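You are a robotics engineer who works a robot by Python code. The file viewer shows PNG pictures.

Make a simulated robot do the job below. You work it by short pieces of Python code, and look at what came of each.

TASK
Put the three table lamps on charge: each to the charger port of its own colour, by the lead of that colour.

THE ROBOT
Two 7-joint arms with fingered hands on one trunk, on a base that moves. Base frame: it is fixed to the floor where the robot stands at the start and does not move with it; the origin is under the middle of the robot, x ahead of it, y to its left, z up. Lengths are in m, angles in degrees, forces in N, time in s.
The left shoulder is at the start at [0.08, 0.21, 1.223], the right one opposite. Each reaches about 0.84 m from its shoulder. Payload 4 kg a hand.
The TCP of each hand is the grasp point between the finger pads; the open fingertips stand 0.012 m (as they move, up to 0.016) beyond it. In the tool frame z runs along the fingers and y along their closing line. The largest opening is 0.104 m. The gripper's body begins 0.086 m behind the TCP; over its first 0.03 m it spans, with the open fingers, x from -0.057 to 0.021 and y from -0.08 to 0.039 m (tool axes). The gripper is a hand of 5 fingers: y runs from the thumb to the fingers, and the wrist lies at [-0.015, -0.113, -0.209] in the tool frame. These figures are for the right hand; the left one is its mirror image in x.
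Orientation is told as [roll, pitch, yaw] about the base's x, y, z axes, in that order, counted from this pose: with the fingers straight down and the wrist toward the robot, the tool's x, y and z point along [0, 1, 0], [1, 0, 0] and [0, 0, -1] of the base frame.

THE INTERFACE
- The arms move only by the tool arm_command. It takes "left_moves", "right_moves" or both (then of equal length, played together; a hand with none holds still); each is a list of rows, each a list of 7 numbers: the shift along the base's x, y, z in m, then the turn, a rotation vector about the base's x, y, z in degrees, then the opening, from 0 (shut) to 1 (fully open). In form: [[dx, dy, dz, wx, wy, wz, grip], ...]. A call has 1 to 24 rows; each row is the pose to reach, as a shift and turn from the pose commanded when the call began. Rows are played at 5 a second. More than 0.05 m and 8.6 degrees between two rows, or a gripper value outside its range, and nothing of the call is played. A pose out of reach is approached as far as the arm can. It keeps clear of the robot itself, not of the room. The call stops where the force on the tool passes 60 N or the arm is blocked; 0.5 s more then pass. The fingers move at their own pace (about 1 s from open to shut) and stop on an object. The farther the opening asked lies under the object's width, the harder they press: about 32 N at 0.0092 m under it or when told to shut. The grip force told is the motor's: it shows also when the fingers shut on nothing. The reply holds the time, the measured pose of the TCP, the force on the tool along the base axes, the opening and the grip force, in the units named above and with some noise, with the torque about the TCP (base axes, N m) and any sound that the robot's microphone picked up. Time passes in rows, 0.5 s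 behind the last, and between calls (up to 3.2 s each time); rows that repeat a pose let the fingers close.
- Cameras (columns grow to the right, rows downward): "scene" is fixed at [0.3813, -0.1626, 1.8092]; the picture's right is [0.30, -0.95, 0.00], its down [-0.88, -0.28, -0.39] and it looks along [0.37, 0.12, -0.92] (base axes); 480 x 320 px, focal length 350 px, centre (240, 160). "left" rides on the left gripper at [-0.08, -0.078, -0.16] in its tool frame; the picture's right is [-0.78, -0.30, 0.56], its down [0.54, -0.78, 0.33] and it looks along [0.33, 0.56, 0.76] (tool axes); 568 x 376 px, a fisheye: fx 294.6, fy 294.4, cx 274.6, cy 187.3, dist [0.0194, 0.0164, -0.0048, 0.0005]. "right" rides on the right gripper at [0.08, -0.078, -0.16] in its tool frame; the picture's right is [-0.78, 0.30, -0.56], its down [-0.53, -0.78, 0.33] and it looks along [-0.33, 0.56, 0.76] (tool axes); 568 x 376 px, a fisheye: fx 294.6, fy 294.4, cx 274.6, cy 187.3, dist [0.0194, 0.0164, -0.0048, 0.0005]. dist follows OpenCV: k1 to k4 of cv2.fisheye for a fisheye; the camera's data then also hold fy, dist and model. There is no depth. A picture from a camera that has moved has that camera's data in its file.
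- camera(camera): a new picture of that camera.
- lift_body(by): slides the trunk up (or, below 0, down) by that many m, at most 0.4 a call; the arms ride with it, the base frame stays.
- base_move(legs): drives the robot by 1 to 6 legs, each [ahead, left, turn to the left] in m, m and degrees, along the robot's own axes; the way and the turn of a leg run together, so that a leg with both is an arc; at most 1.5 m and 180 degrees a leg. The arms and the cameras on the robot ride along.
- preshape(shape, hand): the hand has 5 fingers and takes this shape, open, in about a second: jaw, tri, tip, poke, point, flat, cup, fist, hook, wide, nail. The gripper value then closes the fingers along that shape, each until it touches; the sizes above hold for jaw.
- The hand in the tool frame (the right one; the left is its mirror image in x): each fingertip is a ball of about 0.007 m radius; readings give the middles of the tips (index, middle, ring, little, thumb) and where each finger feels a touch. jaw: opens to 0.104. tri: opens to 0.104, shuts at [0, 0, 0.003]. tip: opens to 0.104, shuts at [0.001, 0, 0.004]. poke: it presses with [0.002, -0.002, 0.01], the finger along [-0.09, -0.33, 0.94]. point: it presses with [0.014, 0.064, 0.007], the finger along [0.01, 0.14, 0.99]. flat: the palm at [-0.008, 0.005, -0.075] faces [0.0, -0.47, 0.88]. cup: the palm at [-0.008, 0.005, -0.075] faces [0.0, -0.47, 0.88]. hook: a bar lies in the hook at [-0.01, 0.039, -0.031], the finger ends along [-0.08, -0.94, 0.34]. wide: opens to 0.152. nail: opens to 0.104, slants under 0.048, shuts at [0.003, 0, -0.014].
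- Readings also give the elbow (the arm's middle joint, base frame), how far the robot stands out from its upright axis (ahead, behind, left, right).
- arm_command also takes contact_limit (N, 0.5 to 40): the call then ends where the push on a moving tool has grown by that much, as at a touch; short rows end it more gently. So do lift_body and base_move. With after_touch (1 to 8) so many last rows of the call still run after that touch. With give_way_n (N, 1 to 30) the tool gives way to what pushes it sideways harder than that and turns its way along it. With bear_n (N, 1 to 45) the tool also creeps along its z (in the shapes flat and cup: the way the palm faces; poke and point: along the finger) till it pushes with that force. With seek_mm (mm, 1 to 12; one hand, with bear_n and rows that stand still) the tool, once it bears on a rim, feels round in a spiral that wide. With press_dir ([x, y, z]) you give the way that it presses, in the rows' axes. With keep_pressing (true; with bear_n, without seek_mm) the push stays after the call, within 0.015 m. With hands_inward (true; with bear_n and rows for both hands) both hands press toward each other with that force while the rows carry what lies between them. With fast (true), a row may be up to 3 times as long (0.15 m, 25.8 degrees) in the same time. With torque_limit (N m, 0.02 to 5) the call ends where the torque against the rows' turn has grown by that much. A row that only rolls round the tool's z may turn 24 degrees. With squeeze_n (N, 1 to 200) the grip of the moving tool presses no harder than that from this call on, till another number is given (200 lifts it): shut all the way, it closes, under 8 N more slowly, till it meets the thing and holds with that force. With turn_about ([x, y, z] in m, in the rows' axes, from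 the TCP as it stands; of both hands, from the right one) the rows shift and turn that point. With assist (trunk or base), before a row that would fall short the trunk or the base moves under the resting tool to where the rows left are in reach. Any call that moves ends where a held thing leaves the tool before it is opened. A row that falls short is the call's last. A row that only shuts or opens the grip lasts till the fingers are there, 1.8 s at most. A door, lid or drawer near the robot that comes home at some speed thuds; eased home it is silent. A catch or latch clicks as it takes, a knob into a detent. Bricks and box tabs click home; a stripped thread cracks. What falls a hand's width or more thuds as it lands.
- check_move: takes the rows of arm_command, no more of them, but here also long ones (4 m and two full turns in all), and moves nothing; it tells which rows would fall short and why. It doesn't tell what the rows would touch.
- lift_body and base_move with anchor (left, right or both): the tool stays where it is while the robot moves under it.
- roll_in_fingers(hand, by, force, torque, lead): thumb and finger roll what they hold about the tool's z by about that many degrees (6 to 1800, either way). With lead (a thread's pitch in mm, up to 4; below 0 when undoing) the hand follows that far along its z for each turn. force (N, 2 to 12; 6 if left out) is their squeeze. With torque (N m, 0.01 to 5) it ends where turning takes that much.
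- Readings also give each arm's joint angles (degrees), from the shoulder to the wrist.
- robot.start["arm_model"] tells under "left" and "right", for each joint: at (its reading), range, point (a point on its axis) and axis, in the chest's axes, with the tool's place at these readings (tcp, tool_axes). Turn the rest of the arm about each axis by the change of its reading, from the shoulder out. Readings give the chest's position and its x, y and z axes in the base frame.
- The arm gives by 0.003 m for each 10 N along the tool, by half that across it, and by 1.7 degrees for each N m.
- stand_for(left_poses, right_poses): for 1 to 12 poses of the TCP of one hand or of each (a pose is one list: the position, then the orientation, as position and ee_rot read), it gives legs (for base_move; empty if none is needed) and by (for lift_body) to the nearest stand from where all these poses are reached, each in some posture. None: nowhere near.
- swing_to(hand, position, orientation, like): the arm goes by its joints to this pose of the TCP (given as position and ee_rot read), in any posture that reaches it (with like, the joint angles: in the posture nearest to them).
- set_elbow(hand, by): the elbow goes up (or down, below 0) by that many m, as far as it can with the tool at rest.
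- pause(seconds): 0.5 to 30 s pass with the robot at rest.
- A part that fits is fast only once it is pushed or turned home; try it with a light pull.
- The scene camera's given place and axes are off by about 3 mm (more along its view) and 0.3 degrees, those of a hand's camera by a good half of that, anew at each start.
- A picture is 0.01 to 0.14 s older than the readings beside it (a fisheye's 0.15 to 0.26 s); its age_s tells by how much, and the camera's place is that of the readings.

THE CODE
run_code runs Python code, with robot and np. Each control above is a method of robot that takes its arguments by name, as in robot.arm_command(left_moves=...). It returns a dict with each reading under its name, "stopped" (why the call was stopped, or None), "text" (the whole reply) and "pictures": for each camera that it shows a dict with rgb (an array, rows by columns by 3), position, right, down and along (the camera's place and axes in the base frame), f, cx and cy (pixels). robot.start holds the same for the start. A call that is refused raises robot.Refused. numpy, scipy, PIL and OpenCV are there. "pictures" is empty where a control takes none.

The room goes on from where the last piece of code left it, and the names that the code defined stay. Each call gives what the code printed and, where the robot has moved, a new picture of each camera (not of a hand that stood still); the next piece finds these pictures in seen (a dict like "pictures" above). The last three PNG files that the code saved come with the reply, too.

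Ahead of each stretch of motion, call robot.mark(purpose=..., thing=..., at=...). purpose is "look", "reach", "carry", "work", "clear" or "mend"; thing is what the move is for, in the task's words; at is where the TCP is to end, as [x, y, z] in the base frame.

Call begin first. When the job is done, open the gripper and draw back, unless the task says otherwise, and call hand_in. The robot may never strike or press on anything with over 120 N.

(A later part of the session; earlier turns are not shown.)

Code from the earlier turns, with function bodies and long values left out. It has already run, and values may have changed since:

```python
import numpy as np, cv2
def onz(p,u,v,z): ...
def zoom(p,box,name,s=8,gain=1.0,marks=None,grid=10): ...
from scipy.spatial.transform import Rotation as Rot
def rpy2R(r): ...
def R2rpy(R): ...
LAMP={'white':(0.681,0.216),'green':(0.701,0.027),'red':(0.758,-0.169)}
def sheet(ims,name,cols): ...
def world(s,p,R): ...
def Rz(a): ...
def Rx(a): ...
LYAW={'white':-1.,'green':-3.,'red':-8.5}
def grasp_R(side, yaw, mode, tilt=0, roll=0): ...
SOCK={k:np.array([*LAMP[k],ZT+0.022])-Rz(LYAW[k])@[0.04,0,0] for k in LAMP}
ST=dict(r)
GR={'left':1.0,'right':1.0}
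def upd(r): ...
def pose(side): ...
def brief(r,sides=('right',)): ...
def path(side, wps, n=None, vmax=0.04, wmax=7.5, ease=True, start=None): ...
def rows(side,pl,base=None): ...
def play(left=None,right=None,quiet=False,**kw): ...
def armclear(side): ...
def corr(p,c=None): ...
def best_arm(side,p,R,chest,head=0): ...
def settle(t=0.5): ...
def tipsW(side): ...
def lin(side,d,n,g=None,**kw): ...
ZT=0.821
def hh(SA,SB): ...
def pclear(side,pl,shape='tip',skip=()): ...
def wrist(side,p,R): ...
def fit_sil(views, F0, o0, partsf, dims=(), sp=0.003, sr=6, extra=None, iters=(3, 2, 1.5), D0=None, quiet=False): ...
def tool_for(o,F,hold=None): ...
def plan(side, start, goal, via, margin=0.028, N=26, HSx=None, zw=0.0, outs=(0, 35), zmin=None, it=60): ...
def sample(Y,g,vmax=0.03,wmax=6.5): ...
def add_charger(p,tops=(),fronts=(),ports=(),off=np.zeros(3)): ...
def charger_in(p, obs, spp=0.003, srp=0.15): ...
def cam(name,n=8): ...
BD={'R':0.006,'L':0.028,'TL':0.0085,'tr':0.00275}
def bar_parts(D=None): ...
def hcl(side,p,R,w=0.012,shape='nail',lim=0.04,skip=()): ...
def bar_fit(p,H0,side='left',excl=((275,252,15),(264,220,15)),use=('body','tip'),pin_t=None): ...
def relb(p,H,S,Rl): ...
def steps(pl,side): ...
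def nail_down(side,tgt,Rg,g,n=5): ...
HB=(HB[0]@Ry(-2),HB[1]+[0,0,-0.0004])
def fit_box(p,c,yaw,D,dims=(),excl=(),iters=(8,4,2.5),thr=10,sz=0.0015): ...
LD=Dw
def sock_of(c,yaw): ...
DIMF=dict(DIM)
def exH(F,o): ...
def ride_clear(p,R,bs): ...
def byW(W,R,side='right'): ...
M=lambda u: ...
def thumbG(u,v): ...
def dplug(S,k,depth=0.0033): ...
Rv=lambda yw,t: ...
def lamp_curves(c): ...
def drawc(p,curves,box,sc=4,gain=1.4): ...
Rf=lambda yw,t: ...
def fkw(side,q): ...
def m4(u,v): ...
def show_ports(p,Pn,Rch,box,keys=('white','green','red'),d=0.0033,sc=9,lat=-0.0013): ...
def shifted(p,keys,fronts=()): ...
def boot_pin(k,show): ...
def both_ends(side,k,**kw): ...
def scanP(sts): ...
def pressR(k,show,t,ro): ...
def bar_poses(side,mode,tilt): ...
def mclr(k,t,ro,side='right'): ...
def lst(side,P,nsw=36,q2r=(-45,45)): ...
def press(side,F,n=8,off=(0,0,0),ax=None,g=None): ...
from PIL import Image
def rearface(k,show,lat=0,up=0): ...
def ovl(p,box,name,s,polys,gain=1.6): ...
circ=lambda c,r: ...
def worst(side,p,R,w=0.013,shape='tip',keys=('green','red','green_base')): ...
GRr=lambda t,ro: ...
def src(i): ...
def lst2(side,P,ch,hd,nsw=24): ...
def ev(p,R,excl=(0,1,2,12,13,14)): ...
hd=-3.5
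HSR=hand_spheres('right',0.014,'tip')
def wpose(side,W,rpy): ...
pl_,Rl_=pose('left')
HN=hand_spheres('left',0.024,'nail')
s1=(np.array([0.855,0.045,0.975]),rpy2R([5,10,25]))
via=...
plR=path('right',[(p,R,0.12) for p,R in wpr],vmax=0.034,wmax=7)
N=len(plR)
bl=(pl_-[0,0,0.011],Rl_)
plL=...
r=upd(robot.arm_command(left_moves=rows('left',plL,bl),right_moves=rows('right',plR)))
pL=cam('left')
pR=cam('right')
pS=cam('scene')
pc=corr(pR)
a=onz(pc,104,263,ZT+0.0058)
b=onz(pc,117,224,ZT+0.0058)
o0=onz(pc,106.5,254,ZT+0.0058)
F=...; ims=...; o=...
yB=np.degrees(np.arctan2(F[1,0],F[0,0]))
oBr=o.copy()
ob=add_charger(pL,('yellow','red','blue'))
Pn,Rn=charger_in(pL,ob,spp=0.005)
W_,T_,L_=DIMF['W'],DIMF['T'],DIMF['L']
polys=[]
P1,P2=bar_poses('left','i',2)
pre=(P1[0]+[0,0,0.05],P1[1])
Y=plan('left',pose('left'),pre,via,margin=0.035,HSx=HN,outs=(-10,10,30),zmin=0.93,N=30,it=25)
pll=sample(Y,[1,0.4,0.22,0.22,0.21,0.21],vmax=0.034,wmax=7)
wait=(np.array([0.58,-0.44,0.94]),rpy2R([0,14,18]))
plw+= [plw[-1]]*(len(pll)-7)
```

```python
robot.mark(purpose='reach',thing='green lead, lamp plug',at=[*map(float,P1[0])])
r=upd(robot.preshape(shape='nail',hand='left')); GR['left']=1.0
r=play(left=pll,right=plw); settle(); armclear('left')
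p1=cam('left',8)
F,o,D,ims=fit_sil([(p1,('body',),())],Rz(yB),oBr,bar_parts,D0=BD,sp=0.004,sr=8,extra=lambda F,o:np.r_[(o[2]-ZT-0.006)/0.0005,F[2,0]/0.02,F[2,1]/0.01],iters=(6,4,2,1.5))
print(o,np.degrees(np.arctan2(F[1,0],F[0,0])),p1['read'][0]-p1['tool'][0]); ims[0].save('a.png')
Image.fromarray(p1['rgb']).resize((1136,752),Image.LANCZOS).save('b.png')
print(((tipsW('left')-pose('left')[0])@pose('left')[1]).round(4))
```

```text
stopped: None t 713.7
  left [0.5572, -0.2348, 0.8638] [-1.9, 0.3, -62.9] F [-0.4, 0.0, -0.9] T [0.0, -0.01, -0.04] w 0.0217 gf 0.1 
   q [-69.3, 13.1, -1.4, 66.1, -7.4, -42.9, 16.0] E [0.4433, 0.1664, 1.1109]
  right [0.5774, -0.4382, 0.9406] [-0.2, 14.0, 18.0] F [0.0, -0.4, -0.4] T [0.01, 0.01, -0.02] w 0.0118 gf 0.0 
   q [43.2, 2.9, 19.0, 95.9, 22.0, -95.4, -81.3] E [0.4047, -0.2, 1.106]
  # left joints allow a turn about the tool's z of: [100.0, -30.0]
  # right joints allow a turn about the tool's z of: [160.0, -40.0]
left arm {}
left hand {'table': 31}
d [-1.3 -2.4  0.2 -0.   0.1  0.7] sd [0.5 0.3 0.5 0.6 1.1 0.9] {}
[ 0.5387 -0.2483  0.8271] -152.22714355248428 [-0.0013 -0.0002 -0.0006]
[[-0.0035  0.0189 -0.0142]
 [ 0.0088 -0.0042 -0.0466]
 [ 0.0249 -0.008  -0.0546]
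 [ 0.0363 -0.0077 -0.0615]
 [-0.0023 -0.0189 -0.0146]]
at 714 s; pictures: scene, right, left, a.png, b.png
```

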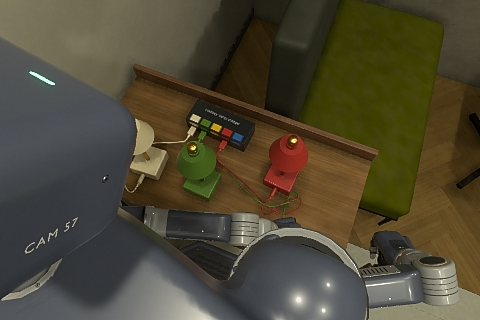

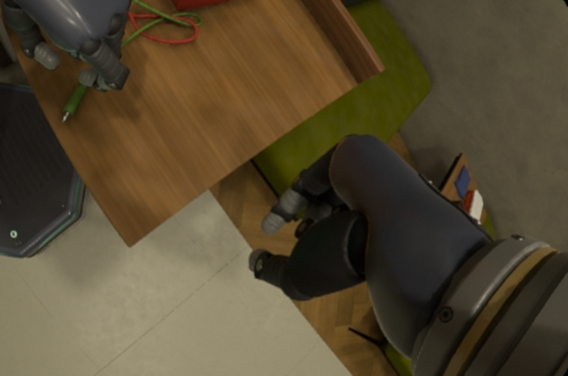

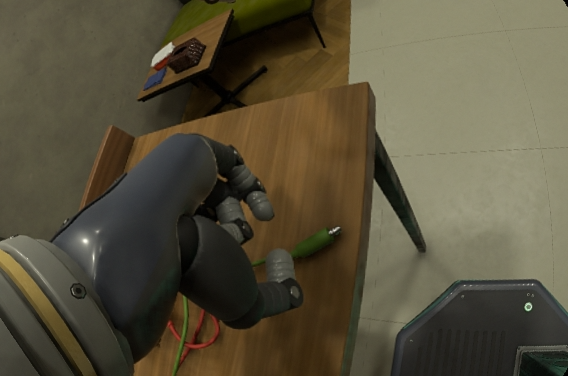

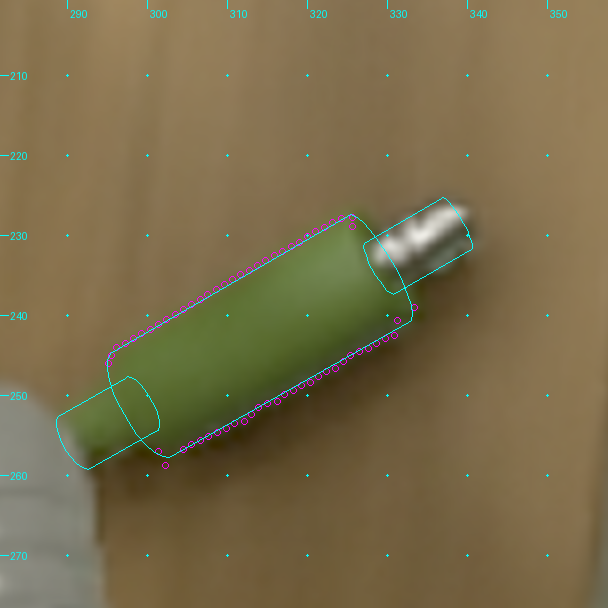

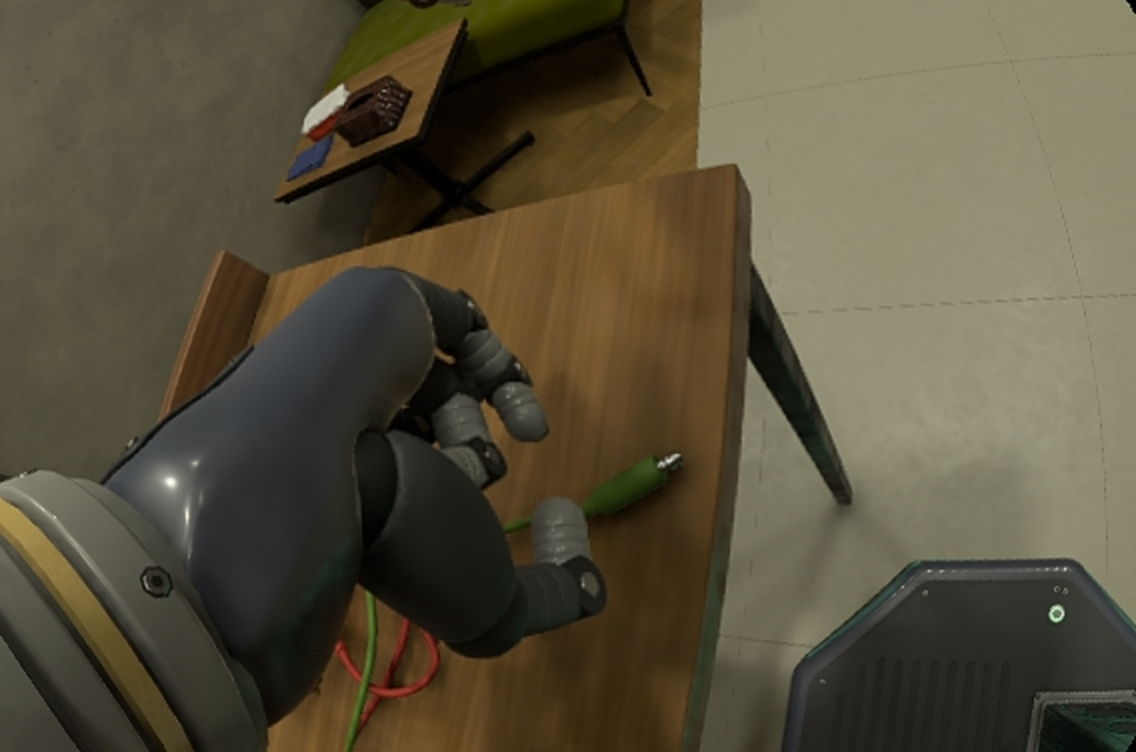

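```python
oGB=o.copy(); yB=-152.4; ag=Rz(yB)[:,0]
Rg=grasp_R('left',yB,'i',2); pin=oGB-ag*0.017; mid=np.array([-0.0029,0.0,-0.0143])
tgt=np.array([pin[0],pin[1],ZT+0.011])-Rg@mid-Rg[:,1]*0.0008
nail_down('left',tgt,Rg,0.2,n=4)
p2=cam('left',4); pR2=cam('right',4)
sheet([zoom(p2,(220,150,380,300),None,5,1.6),zoom(pR2,(20,40,150,160),None,6,1.6)],'a.png',2)
```

```text
None [[0.5614, -0.2579, 0.8318], [0.545, -0.2239, 0.8322]]
stopped: None t 717.4
  left [0.5549, -0.2405, 0.8137] [-2.2, 0.0, -62.5] F [1.4, 0.2, 2.4] T [0.0, 0.02, 0.0] w 0.0218 gf 0.2 
   q [-69.9, 16.4, -1.7, 52.0, -10.6, -32.1, 20.7] E [0.4485, 0.1494, 1.1136]
  # left_mean force: [-0.22, 0.03, 0.49]
  # left_touch: [[-0.0047, 0.0149, -0.0076], -, -, -, [-0.0005, -0.0169, -0.0074]]
  # right_mean force: [-0.02, -0.04, 0.12]
  # left joints allow a turn about the tool's z of: [80.0, -40.0]
[[0.561, -0.2586, 0.828], [0.5446, -0.2245, 0.8284]]
at 717 s; pictures: scene, left, a.png
```

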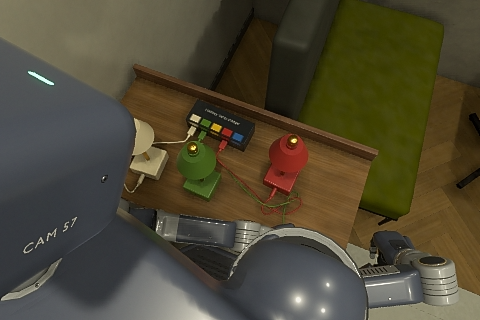

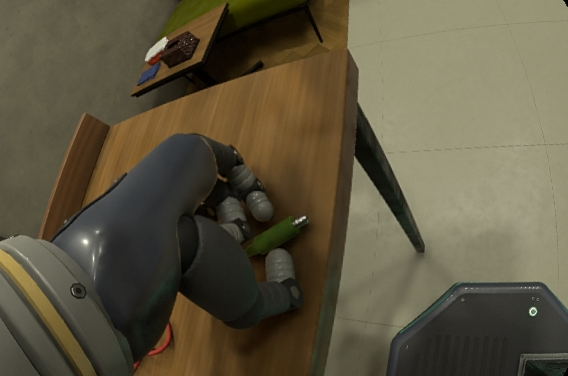

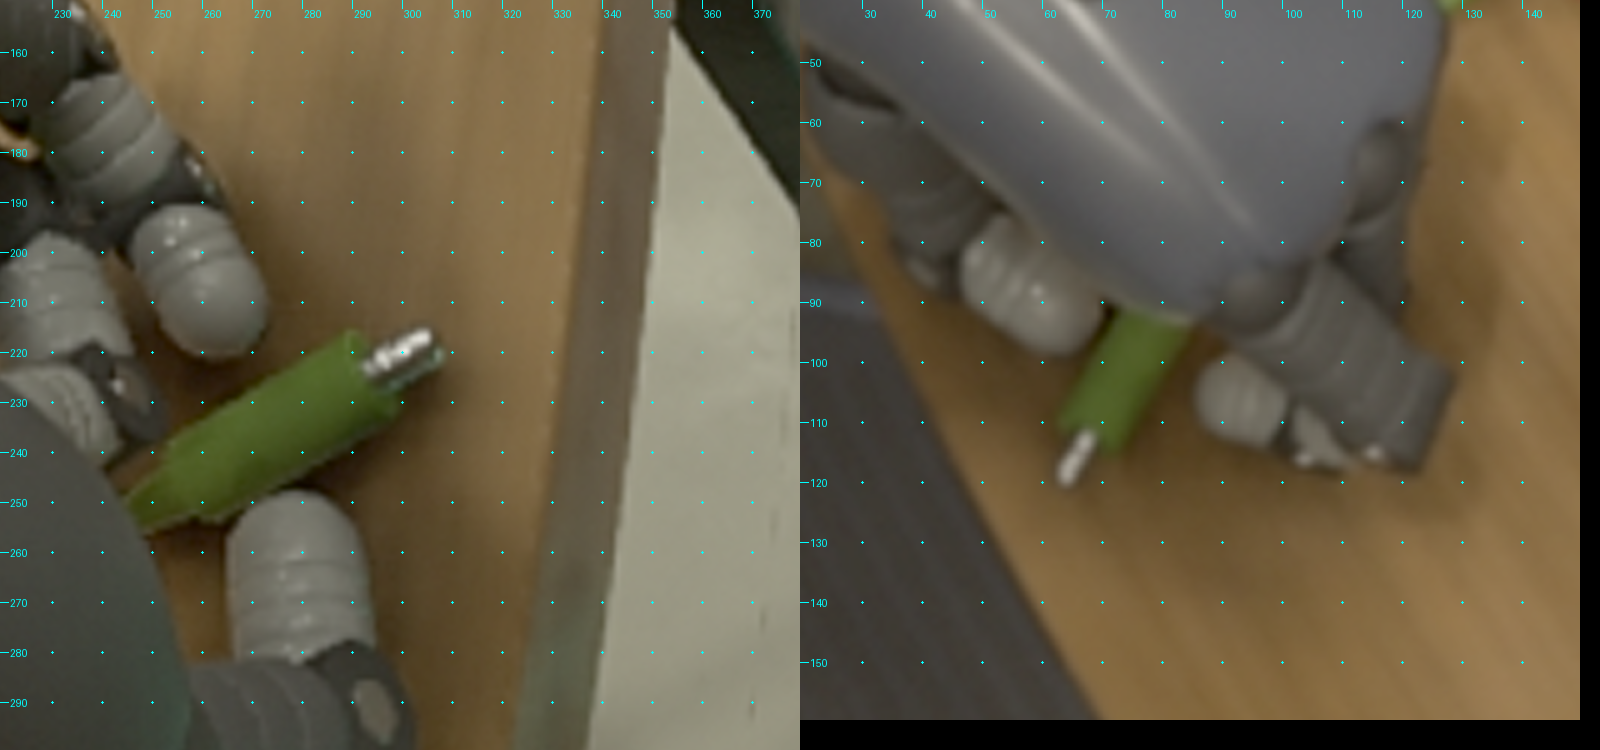

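```python
r=upd(robot.arm_command(left_moves=[[0,0,0,0,0,0,0.2],[0,0,0,0,0,0,0],[0,0,0,0,0,0,0]],bear_n=3,press_dir=[0,0,-1],squeeze_n=5)); GR['left']=0; brief(r,('left',))
robot.mark(purpose='carry',thing='green lead, lamp plug',at=[0.585,0.053,0.833])
r=lin('left',[0,0,0.024],3,g=0,squeeze_n=8); brief(r,('left',)); settle(); print(ST['left_mean force'])
p2=cam('left',8); pR2=cam('right',8)
sheet([zoom(p2,(220,150,380,300),None,5,1.6),zoom(pR2,(20,20,150,140),None,6,1.6)],'a.png',2)
```

```text
stopped: None t 718.5
  left [0.5554, -0.2408, 0.8137] [-2.2, -0.2, -62.4] F [0.4, -0.7, 1.6] T [-0.03, 0.01, 0.01] w 0.0101 gf 4.8 
   q [-69.9, 16.4, -1.7, 52.0, -10.5, -32.0, 20.6] E [0.4485, 0.1494, 1.1136]
  # left_mean force: [0.4, -0.41, 2.64]
  # left_touch: [[-0.0051, 0.0092, -0.0084], -, -, -, [-0.0019, -0.0085, -0.0133]]
  # right_mean force: [0.05, -0.11, -0.1]
  # left joints allow a turn about the tool's z of: [80.0, -40.0]
stopped: None t 719.6
  left [0.5563, -0.2385, 0.8362] [-2.2, 0.1, -62.6] F [0.2, -0.2, -0.4] T [-0.02, 0.03, 0.01] w 0.006 gf 8.0 
   q [-69.5, 14.7, -2.0, 58.6, -9.2, -37.1, 19.1] E [0.447, 0.1583, 1.1085]
  # left_touch: [[-0.0027, 0.0032, -0.0135], -, -, -, [-0.0032, -0.0072, -0.014]]
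  # left joints allow a turn about the tool's z of: [90.0, -30.0]
[-0.09, -0.55, 0.05]
at 720 s; pictures: scene, left, a.png
```

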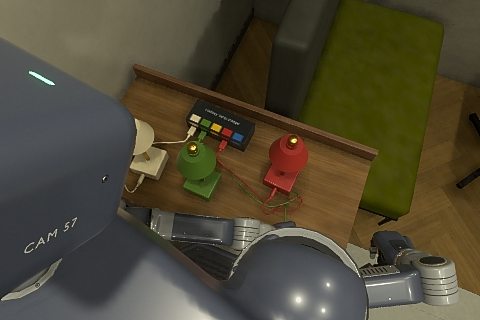

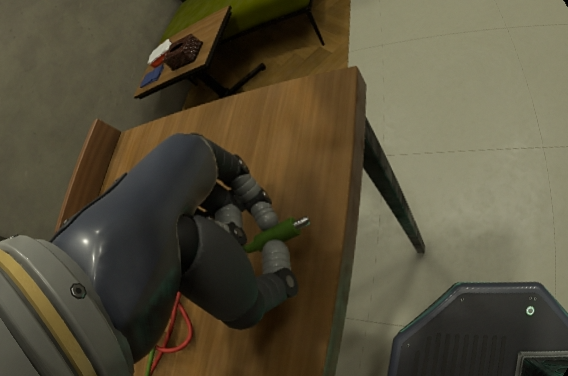

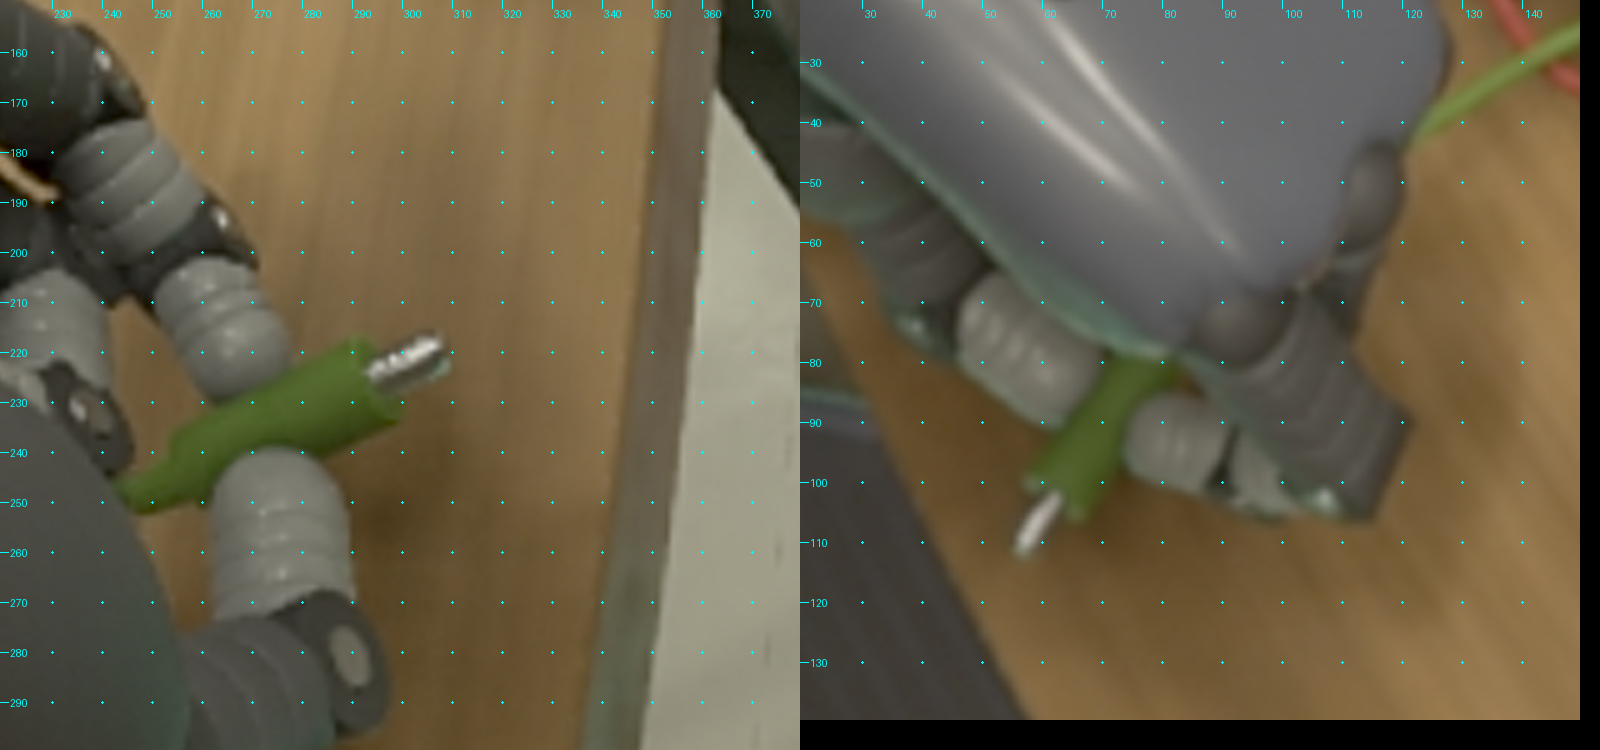

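```python
pt,Rt=p2['tool']; F0=Rt@Rg.T@Rz(yB); pinB=pt+Rt@np.array([-0.003,-0.002,-0.0137]); o0=pinB+F0[:,0]*0.0165
ex=lambda F,o:np.r_[np.cross(F[:,0],pinB-o)/0.001,Rot.from_matrix(F0.T@F).as_rotvec(degrees=True)[0]/0.5]
F,o,D,ims=fit_sil([(p2,('body',),((275,252,15),(263,218,15))),(pR2,('body',),((62,84,10),(82,92,10),(76,74,9)))],F0,o0,bar_parts,D0=BD,sp=0.004,sr=8,extra=ex,iters=(3,2,1.5)); sheet(ims,'a.png',2)
print('stereo',(o-pinB)@F,F[:,0],np.degrees(np.arctan2(F[1,0],F[0,0])))
HG=(Rt.T@F,Rt.T@(o-pt)); print(HG,HB)
F1,o1,D,ims=fit_sil([(p2,('body',),((275,252,15),(263,218,15)))],F0,o0,bar_parts,D0=BD,sp=0.004,sr=8,extra=ex,iters=(3,2,1.5)); print('mono',(o1-pinB)@F1,F1[:,0]); ims[0].save('b.png')
```

```text
d [-0.9 -0.9 -1.2 -0.   2.5 -2.5] sd [0.3 0.2 0.4 0.5 2.4 1.3] {}
stereo [ 0.0177  0.0011 -0.0004] [-0.9056 -0.4219 -0.0427] -155.01904720210132
(array([[-0.9959, -0.0429, -0.0792],
       [-0.043 ,  0.9991, -0.0008],
       [ 0.0792,  0.0026, -0.9969]]), array([-0.0207, -0.0016, -0.0119])) (array([[-0.9986,  0.0148, -0.0513],
       [ 0.0148,  0.9999,  0.0004],
       [ 0.0513, -0.0004, -0.9987]]), array([-0.0181, -0.0009, -0.0132]))
d [-1.7 -0.3  0.5 -0.  -0.7 -4. ] sd [0.6 0.6 1.5 0.5 3.7 2. ] {}
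mono [0.0181 0.0008 0.0003] [-0.9171 -0.3984  0.0132]
at 720 s; pictures: a.png, b.png
```

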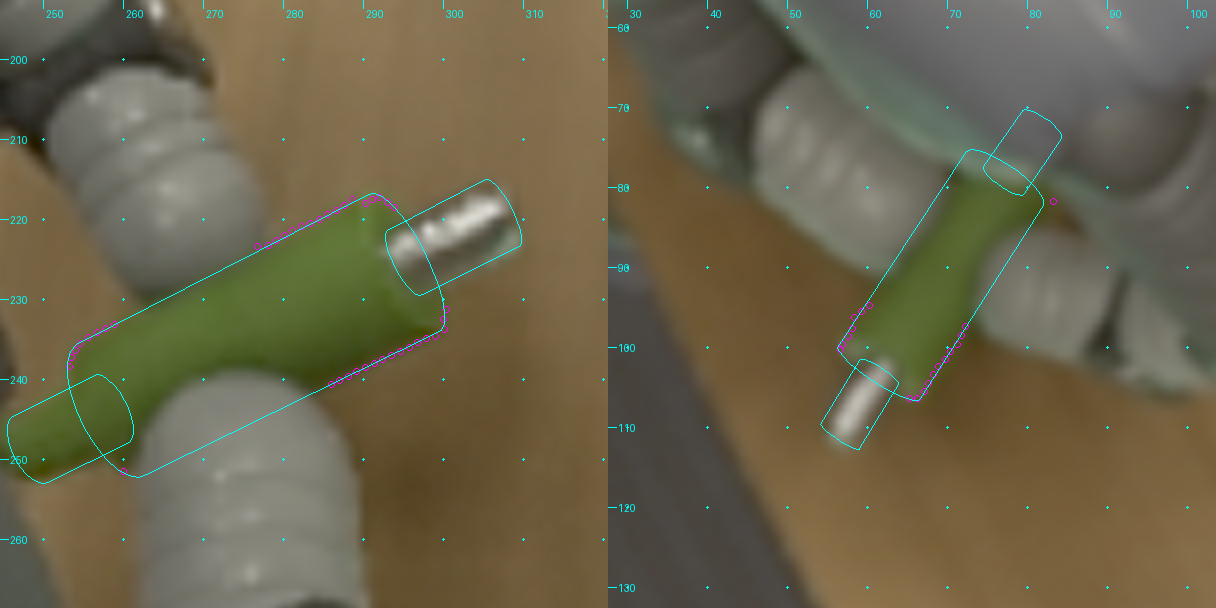

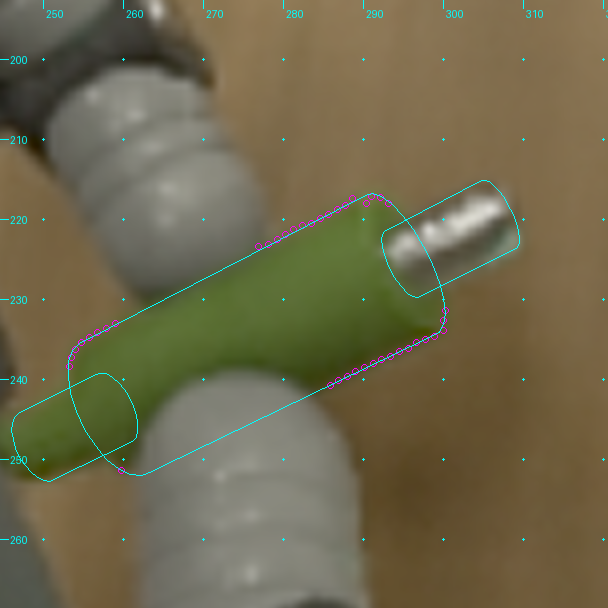

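```python
HG=(Rot.from_matrix([HG[0],Rt.T@F1]).mean().as_matrix(),(HG[1]+Rt.T@(o1-pt))/2); print(HG)
# green lamp from the scene picture, to be refined with the hand camera
Rl=Rz(LYAW['green']); ax=Rl[:,0]; Sg=sock_of(np.r_[LAMP['green'],ZT],LYAW['green']); print(Sg)
goal=tool_for(Sg-ax*0.027+[0,0,0.004],Rl,HG); print(goal[0],R2rpy(goal[1]),hcl('left',*goal))
home=tool_for(Sg,Rl,HG); print('home',hcl('left',*home),worst('left',*home,shape='nail',keys=('green','green_base')))
via=[wpose('left',(0.525,-0.135,1.10),(0,0,-55)),wpose('left',(0.515,-0.13,1.125),(0,0,-10)),wpose('left',(0.515,-0.11,1.125),(0,0,40)),wpose('left',(0.535,-0.065,1.09),(-2,0,80))]
Y=plan('left',pose('left'),goal,via,HSx=HN,zmin=0.835,margin=0.03,outs=(-15,0,25),it=1); plc=sample(Y,0.0,wmax=6,vmax=0.03); pclear('left',plc,'nail'); steps(plc,'left')
for p,R,g in plc[::2]: print((p+R@HG[1]).round(3),R2rpy(R).round(),wrist('left',p,R).round(3),'boot to curl %.3f'%np.linalg.norm(p+R@(HG[1]-HG[0][:,0]*0.036)-[0.68,-0.225,0.825]))
print(robot.check_move(left_moves=rows('left',plc[1::2]+[(home[0],home[1],0)]))['text'][:300])
```

```text
(array([[-0.9971, -0.0561, -0.0514],
       [-0.0562,  0.9984, -0.0003],
       [ 0.0513,  0.0025, -0.9987]]), array([-0.0209, -0.0021, -0.0127]))
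[0.6272 0.0489 0.8432]
[0.5804 0.0556 0.8334] [-2.9463  0.0197 86.2206] {'green': 7, 'green_base': 35, 'table': 19}
home {'green': 8, 'green_base': 8, 'table': 15} [('green', 8, [-0.083, -0.083, -0.167, 0.021], [0.676, -0.035, 1.001]), ('green_base', 8, [-0.002, -0.041, -0.037, 0.01], [0.605, 0.012, 0.866])]
left 29 38:table 51:table 60:table 68:table 69:red 62:red 57:red 54:red 54:red 56:red 61:red 58:red 58:red 61:green 47:green 36:green 27:green 23:green 23:green 19:green 14:green 12:green 13:green 17:green 23:green 27:green 32:green 23:green 7:green
left 29 max step 0.018 6.7
[ 0.545 -0.245  0.866] [ -2.   0. -60.] [ 0.524 -0.129  1.062] boot to curl 0.112
[ 0.558 -0.239  0.888] [ -1.   0. -52.] [ 0.52  -0.128  1.084] boot to curl 0.113
[ 0.57  -0.23   0.902] [ -0.   0. -44.] [ 0.515 -0.126  1.098] boot to curl 0.116
[ 0.582 -0.217  0.911] [ -0.   0. -34.] [ 0.511 -0.125  1.108] boot to curl 0.122
[ 0.594 -0.201  0.918] [ -0.   0. -23.] [ 0.506 -0.124  1.115] boot to curl 0.131
[ 0.605 -0.18   0.923] [ -0.   0. -11.] [ 0.503 -0.123  1.119] boot to curl 0.144
[ 0.614 -0.155  0.926] [-0.  0.  2.] [ 0.501 -0.122  1.122] boot to curl 0.161
[ 0.619 -0.126  0.927] [-0.  0. 15.] [ 0.502 -0.12   1.123] boot to curl 0.183
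[ 0.62  -0.095  0.925] [-0.  0. 28.] [ 0.504 -0.116  1.121] boot to curl 0.206
[ 0.617 -0.063  0.92 ] [-0.  0. 41.] [ 0.509 -0.108  1.117] boot to curl 0.229
[ 0.613 -0.034  0.914] [-1.  0. 53.] [ 0.515 -0.099  1.11 ] boot to curl 0.251
[ 0.608 -0.008  0.905] [-1.  0. 63.] [ 0.522 -0.089  1.101] boot to curl 0.269
[0.604 0.015 0.894] [-2.  0. 72.] [ 0.529 -0.078  1.089] boot to curl 0.284
[0.601 0.035 0.877] [-2.  0. 79.] [ 0.537 -0.066  1.072] boot to curl 0.297
[0.6   0.052 0.847] [-3.  0. 86.] [ 0.547 -0.056  1.042] boot to curl 0.305
every row is in reach
left fingertips at the last pose, as now bent (base frame): [[0.61, 0.06, 0.843], [0.595, 0.049, 0.887], [0.578, 0.048, 0.893], [0.566, 0.048, 0.897], [0.607, 0.039, 0.844]]
at 720 s; pictures: scene
```

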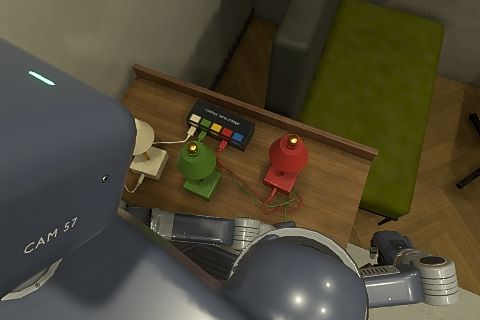

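```python
ch=np.array(ST['chest position'])
for ro in (0,3,5,8):
    hm=tool_for(Sg,Rl@Rx(ro),HG); g_=tool_for(Sg-ax*0.02,Rl@Rx(ro),HG)
    print(ro,R2rpy(hm[1]).round(),hcl('left',*hm),hcl('left',*g_))
    for dz in (0,0.05):
        Q,E,c,lim=best_arm('left',*hm,ch+[0,0,dz],hd); m=(np.abs(Q[:,2])<40)&(Q[:,5]<0)&(Q[:,1]>0); print('     ',dz,Q[m][::2].round().astype(int).tolist())
print(ST['trunk travel left (down, up)'])
```

```text
0 [-3.  0. 86.] {'green': 8, 'green_base': 8, 'table': 15} {'green': 6, 'green_base': 28, 'table': 15}
      0 [[-90, 8, 39, 66, -29, -101, 145], [-48, 7, -11, 66, -19, -103, 150]]
      0.05 [[-83, 11, 34, 53, -31, -91, 149], [-60, 10, 2, 53, -21, -93, 153], [-35, 11, -30, 53, -12, -94, 157]]
3 [-3. -3. 86.] {'green': 16, 'green_base': 8, 'table': 14} {'green': 14, 'green_base': 28, 'table': 14}
      0 [[-88, 10, 37, 63, -31, -102, 146], [-56, 8, -3, 63, -22, -105, 151]]
      0.05 [[-81, 14, 32, 49, -33, -92, 150], [-63, 12, 6, 49, -24, -94, 154], [-44, 13, -22, 49, -14, -96, 158]]
5 [-3. -5. 86.] {'green': 21, 'green_base': 8, 'table': 13} {'green': 20, 'green_base': 28, 'table': 13}
      0 [[-87, 11, 35, 61, -33, -103, 146], [-60, 10, 1, 61, -23, -105, 151], [-33, 11, -34, 61, -13, -107, 156]]
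      0.05 [[-79, 15, 31, 46, -35, -93, 151], [-65, 14, 8, 46, -25, -95, 154], [-48, 14, -17, 46, -16, -96, 158], [-35, 16, -39, 46, -6, -97, 162]]
8 [-3. -8. 86.] {'green': 29, 'green_base': 8, 'table': 13} {'green': 28, 'green_base': 28, 'table': 13}
      0 [[-85, 13, 34, 57, -36, -104, 147], [-64, 12, 5, 57, -26, -107, 151], [-42, 13, -26, 57, -15, -108, 156]]
      0.05 [[-82, 19, 39, 41, -42, -93, 151], [-72, 17, 20, 41, -32, -95, 154], [-60, 16, -1, 41, -23, -97, 157], [-48, 17, -22, 41, -13, -98, 160]]
[-0.782, 0.058]
at 720 s; pictures: none, as the robot has not moved
```

```python
RO=5
goal=tool_for(Sg-ax*0.027+[0,0,0.003],Rl@Rx(RO),HG); home=tool_for(Sg,Rl@Rx(RO),HG)
via=[wpose('left',(0.525,-0.135,1.10),(0,0,-55)),wpose('left',(0.515,-0.135,1.115),(0,0,-10)),wpose('left',(0.51,-0.125,1.11),(-1,-2,38)),wpose('left',(0.525,-0.085,1.075),(-3,-5,80))]
Y=plan('left',pose('left'),goal,via,HSx=HN,zmin=0.835,margin=0.03,outs=(-15,0,25),it=1); plc=sample(Y,0.0,wmax=6.5,vmax=0.03); pclear('left',plc,'nail'); steps(plc,'left')
t=robot.check_move(left_moves=rows('left',plc[1::2]+[(home[0],home[1],0)]))['text']; print(t[:100])
K=[i for i,a in enumerate(plc) if R2rpy(a[1])[2]>52][0]; print(K,len(plc),plc[K][0])
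if t.startswith('every'):
    r=play(left=plc[:K+1],squeeze_n=11); settle(); print(ST['left_mean force'])
    p3=cam('left',8); pR=cam('right',8); pS=cam('scene')
    Image.fromarray(p3['rgb']).resize((1136,752),Image.LANCZOS).save('a.png'); zoom(pS,(170,130,330,250),'b.png',s=7,gain=1.4,grid=20)
```

```text
left 26 38:table 52:table 61:table 68:table 66:red 60:red 55:red 54:red 56:red 61:red 59:red 58:red 61:green 48:green 38:green 32:green 32:green 31:green 25:green 23:green 25:green 28:green 34:green 37:green_b 33:table 16:table
left 26 max step 0.019 7.5
every row is in reach
left fingertips at the last pose, as now bent (base frame): [[0.61, 0.06, 0.84
18 26 [ 0.5975 -0.0251  0.892 ]
stopped: None t 724.4
  left [0.5952, -0.026, 0.891] [-1.8, -3.6, 53.8] F [0.2, -0.7, 0.1] T [-0.03, 0.01, -0.04] w 0.0057 gf 10.8 
   q [-79.5, 10.2, 7.1, 72.9, -33.8, -107.7, 127.6] E [0.43, 0.1794, 1.1078]
  # left_touch: [[-0.0051, 0.0037, -0.0127], -, -, -, [-0.0032, -0.0069, -0.014]]
  # left joints allow a turn about the tool's z of: [260.0, -100.0]
[-0.35, -0.12, -0.21]
at 725 s; pictures: scene, left, a.png, b.png
```

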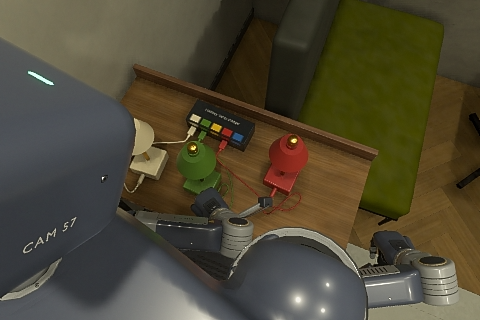

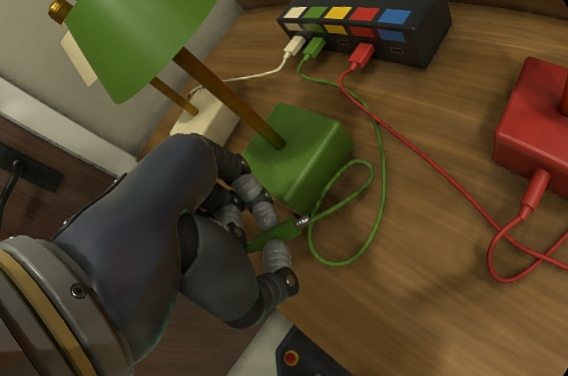

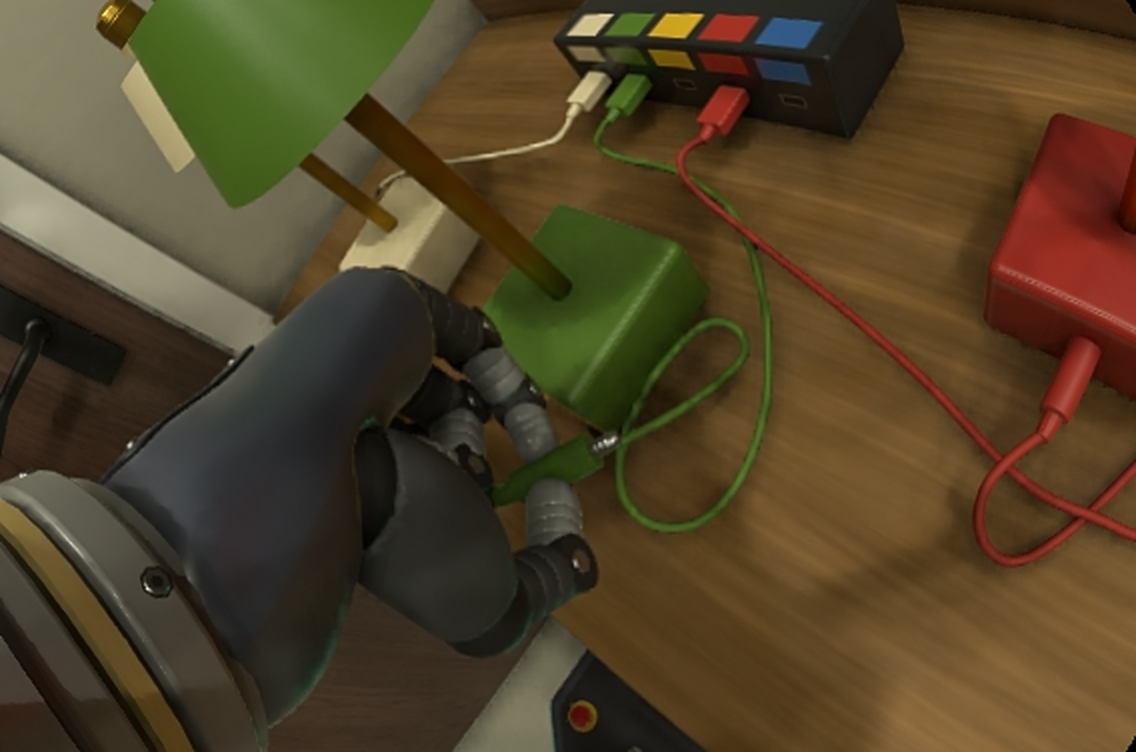

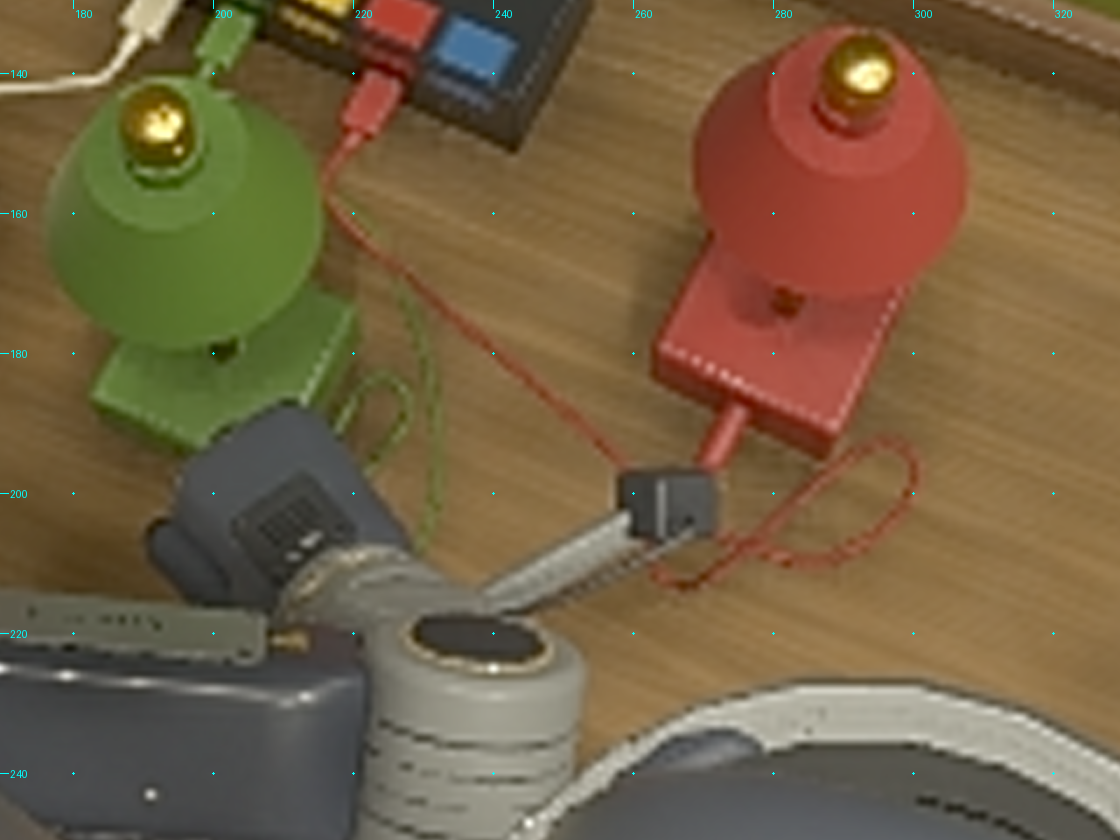

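```python
EXi=((275,252,15),(263,218,15))
cg,yg,_,im=fit_box(p3,np.r_[LAMP['green'],ZT],LYAW['green'],LD,excl=((245,165,22),(255,195,22),(262,120,14),(335,180,14)),iters=(6,4,2.5),sz=0.001)
H2,im2=bar_fit(p3,HG,excl=EXi,use=('body',)); print(cg,yg,H2)
sheet([im,im2],'a.png',2)
```

```text
d [ 0.2  1.2  0.8 -0.3] n 88 rms 0.36 {}
d [ 0.8 -0.5 -0.1 -0.  -0.1  0.6] sd [0.3 0.6 1.1 0.5 3.3 1.8] {}
[0.6692 0.0447 0.8218] -7.3035070638216215 (array([[-0.9977, -0.0456, -0.0494],
       [-0.0456,  0.999 , -0.    ],
       [ 0.0494,  0.0022, -0.9988]]), array([-0.0219, -0.002 , -0.0125]))
at 725 s; pictures: a.png
```

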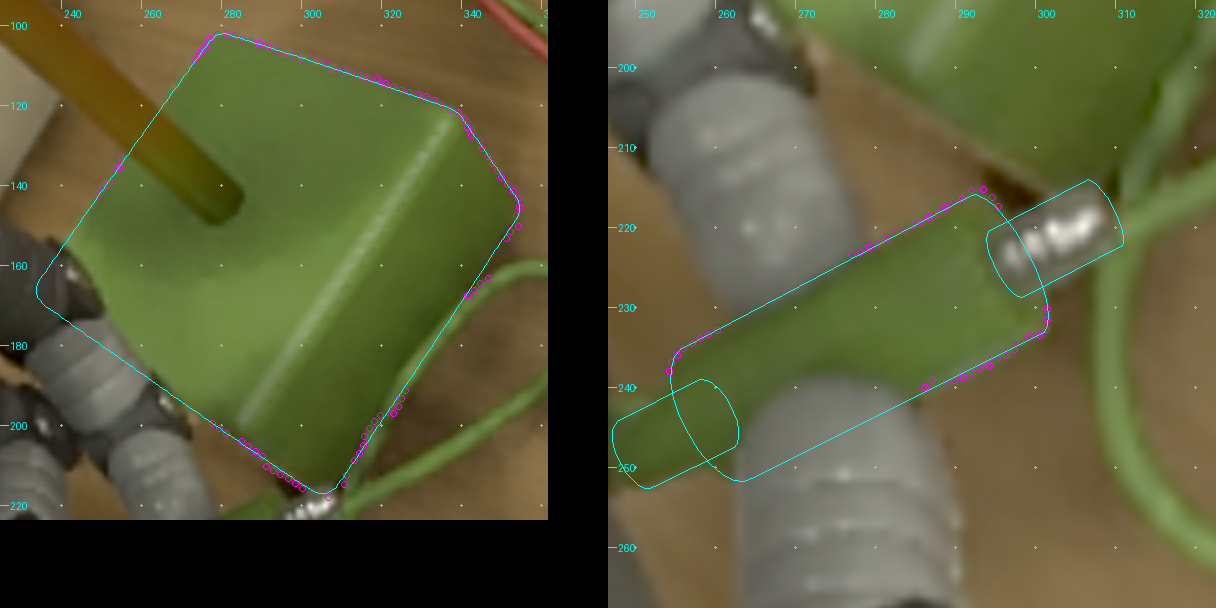

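```python
LAMP['green']=(cg[0],cg[1]); LYAW['green']=yg; Rl=Rz(yg); ax=Rl[:,0]; Rch=Rl; Sg=sock_of(cg,yg); SOCK['green']=Sg; HG=H2
goal=tool_for(Sg-ax*0.021+[0,0,0.001],Rl@Rx(RO),HG); home=tool_for(Sg,Rl@Rx(RO),HG)
pl=path('left',[(plc[21][0],plc[21][1],0),(goal[0]-ax*0.006+[0,-0.008,0.018],plc[24][1],0),(goal[0],goal[1],0)],vmax=0.02,wmax=6); pclear('left',pl,'nail'); steps(pl,'left')
t=robot.check_move(left_moves=rows('left',pl+[(home[0],home[1],0)]))['text']; print(t[:100])
if t.startswith('every'):
    r=play(left=pl); settle(); print(ST['left_mean force']); armclear('left')
    p4=cam('left',10); pR=cam('right',8); pS=cam('scene')
    c2,y2,_,im=fit_box(p4,cg,yg,LD,excl=((345,75,28),(310,220,16)),iters=(4,2.5),sz=0.0007); Sg2=sock_of(c2,y2)
    H3,im2=bar_fit(p4,HG,excl=EXi,use=('body',)); relb(p4,H3,Sg2,Rl)
    sheet([im,im2],'a.png',2); Image.fromarray(p4['rgb']).resize((1136,752),Image.LANCZOS).save('b.png'); zoom(pS,(150,130,270,240),'c.png',s=8,gain=1.4,grid=20)
```

```text
left 7 26:green 25:green 28:green 35:green 37:green_b 27:table 15:table
left 7 max step 0.021 6.4
every row is in reach
left fingertips at the last pose, as now bent (base frame): [[0.612, 0.063, 0.
stopped: None t 726.6
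  left [0.5865, 0.0601, 0.8308] [-2.9, -4.8, 85.4] F [1.0, 0.4, -0.7] T [-0.02, 0.0, 0.02] w 0.0057 gf 11.5 
   q [-75.0, 6.3, 14.0, 65.2, -23.9, -106.9, 152.0] E [0.4255, 0.1967, 1.1076]
  # left_touch: [[-0.004, 0.0043, -0.0137], -, -, -, [-0.0032, -0.0065, -0.0141]]
  # left joints allow a turn about the tool's z of: [150.0, -40.0]
[0.28, -0.41, -0.07]
left arm {'green': 65}
left hand {'green': 17, 'green_base': 28, 'table': -2}
d [-0.9 -2.1 -0.3 -0.1] n 133 rms 0.15 {}
d [-0.4  0.1  0.7 -0.  -2.4  0.6] sd [0.4 0.7 1.1 0.5 3.3 1.8] {}
tip rel socket [-12.5   3.1   2.1] yaw 0.3 pitch(up) 2.4
at 727 s; pictures: scene, left, a.png, b.png, c.png
```

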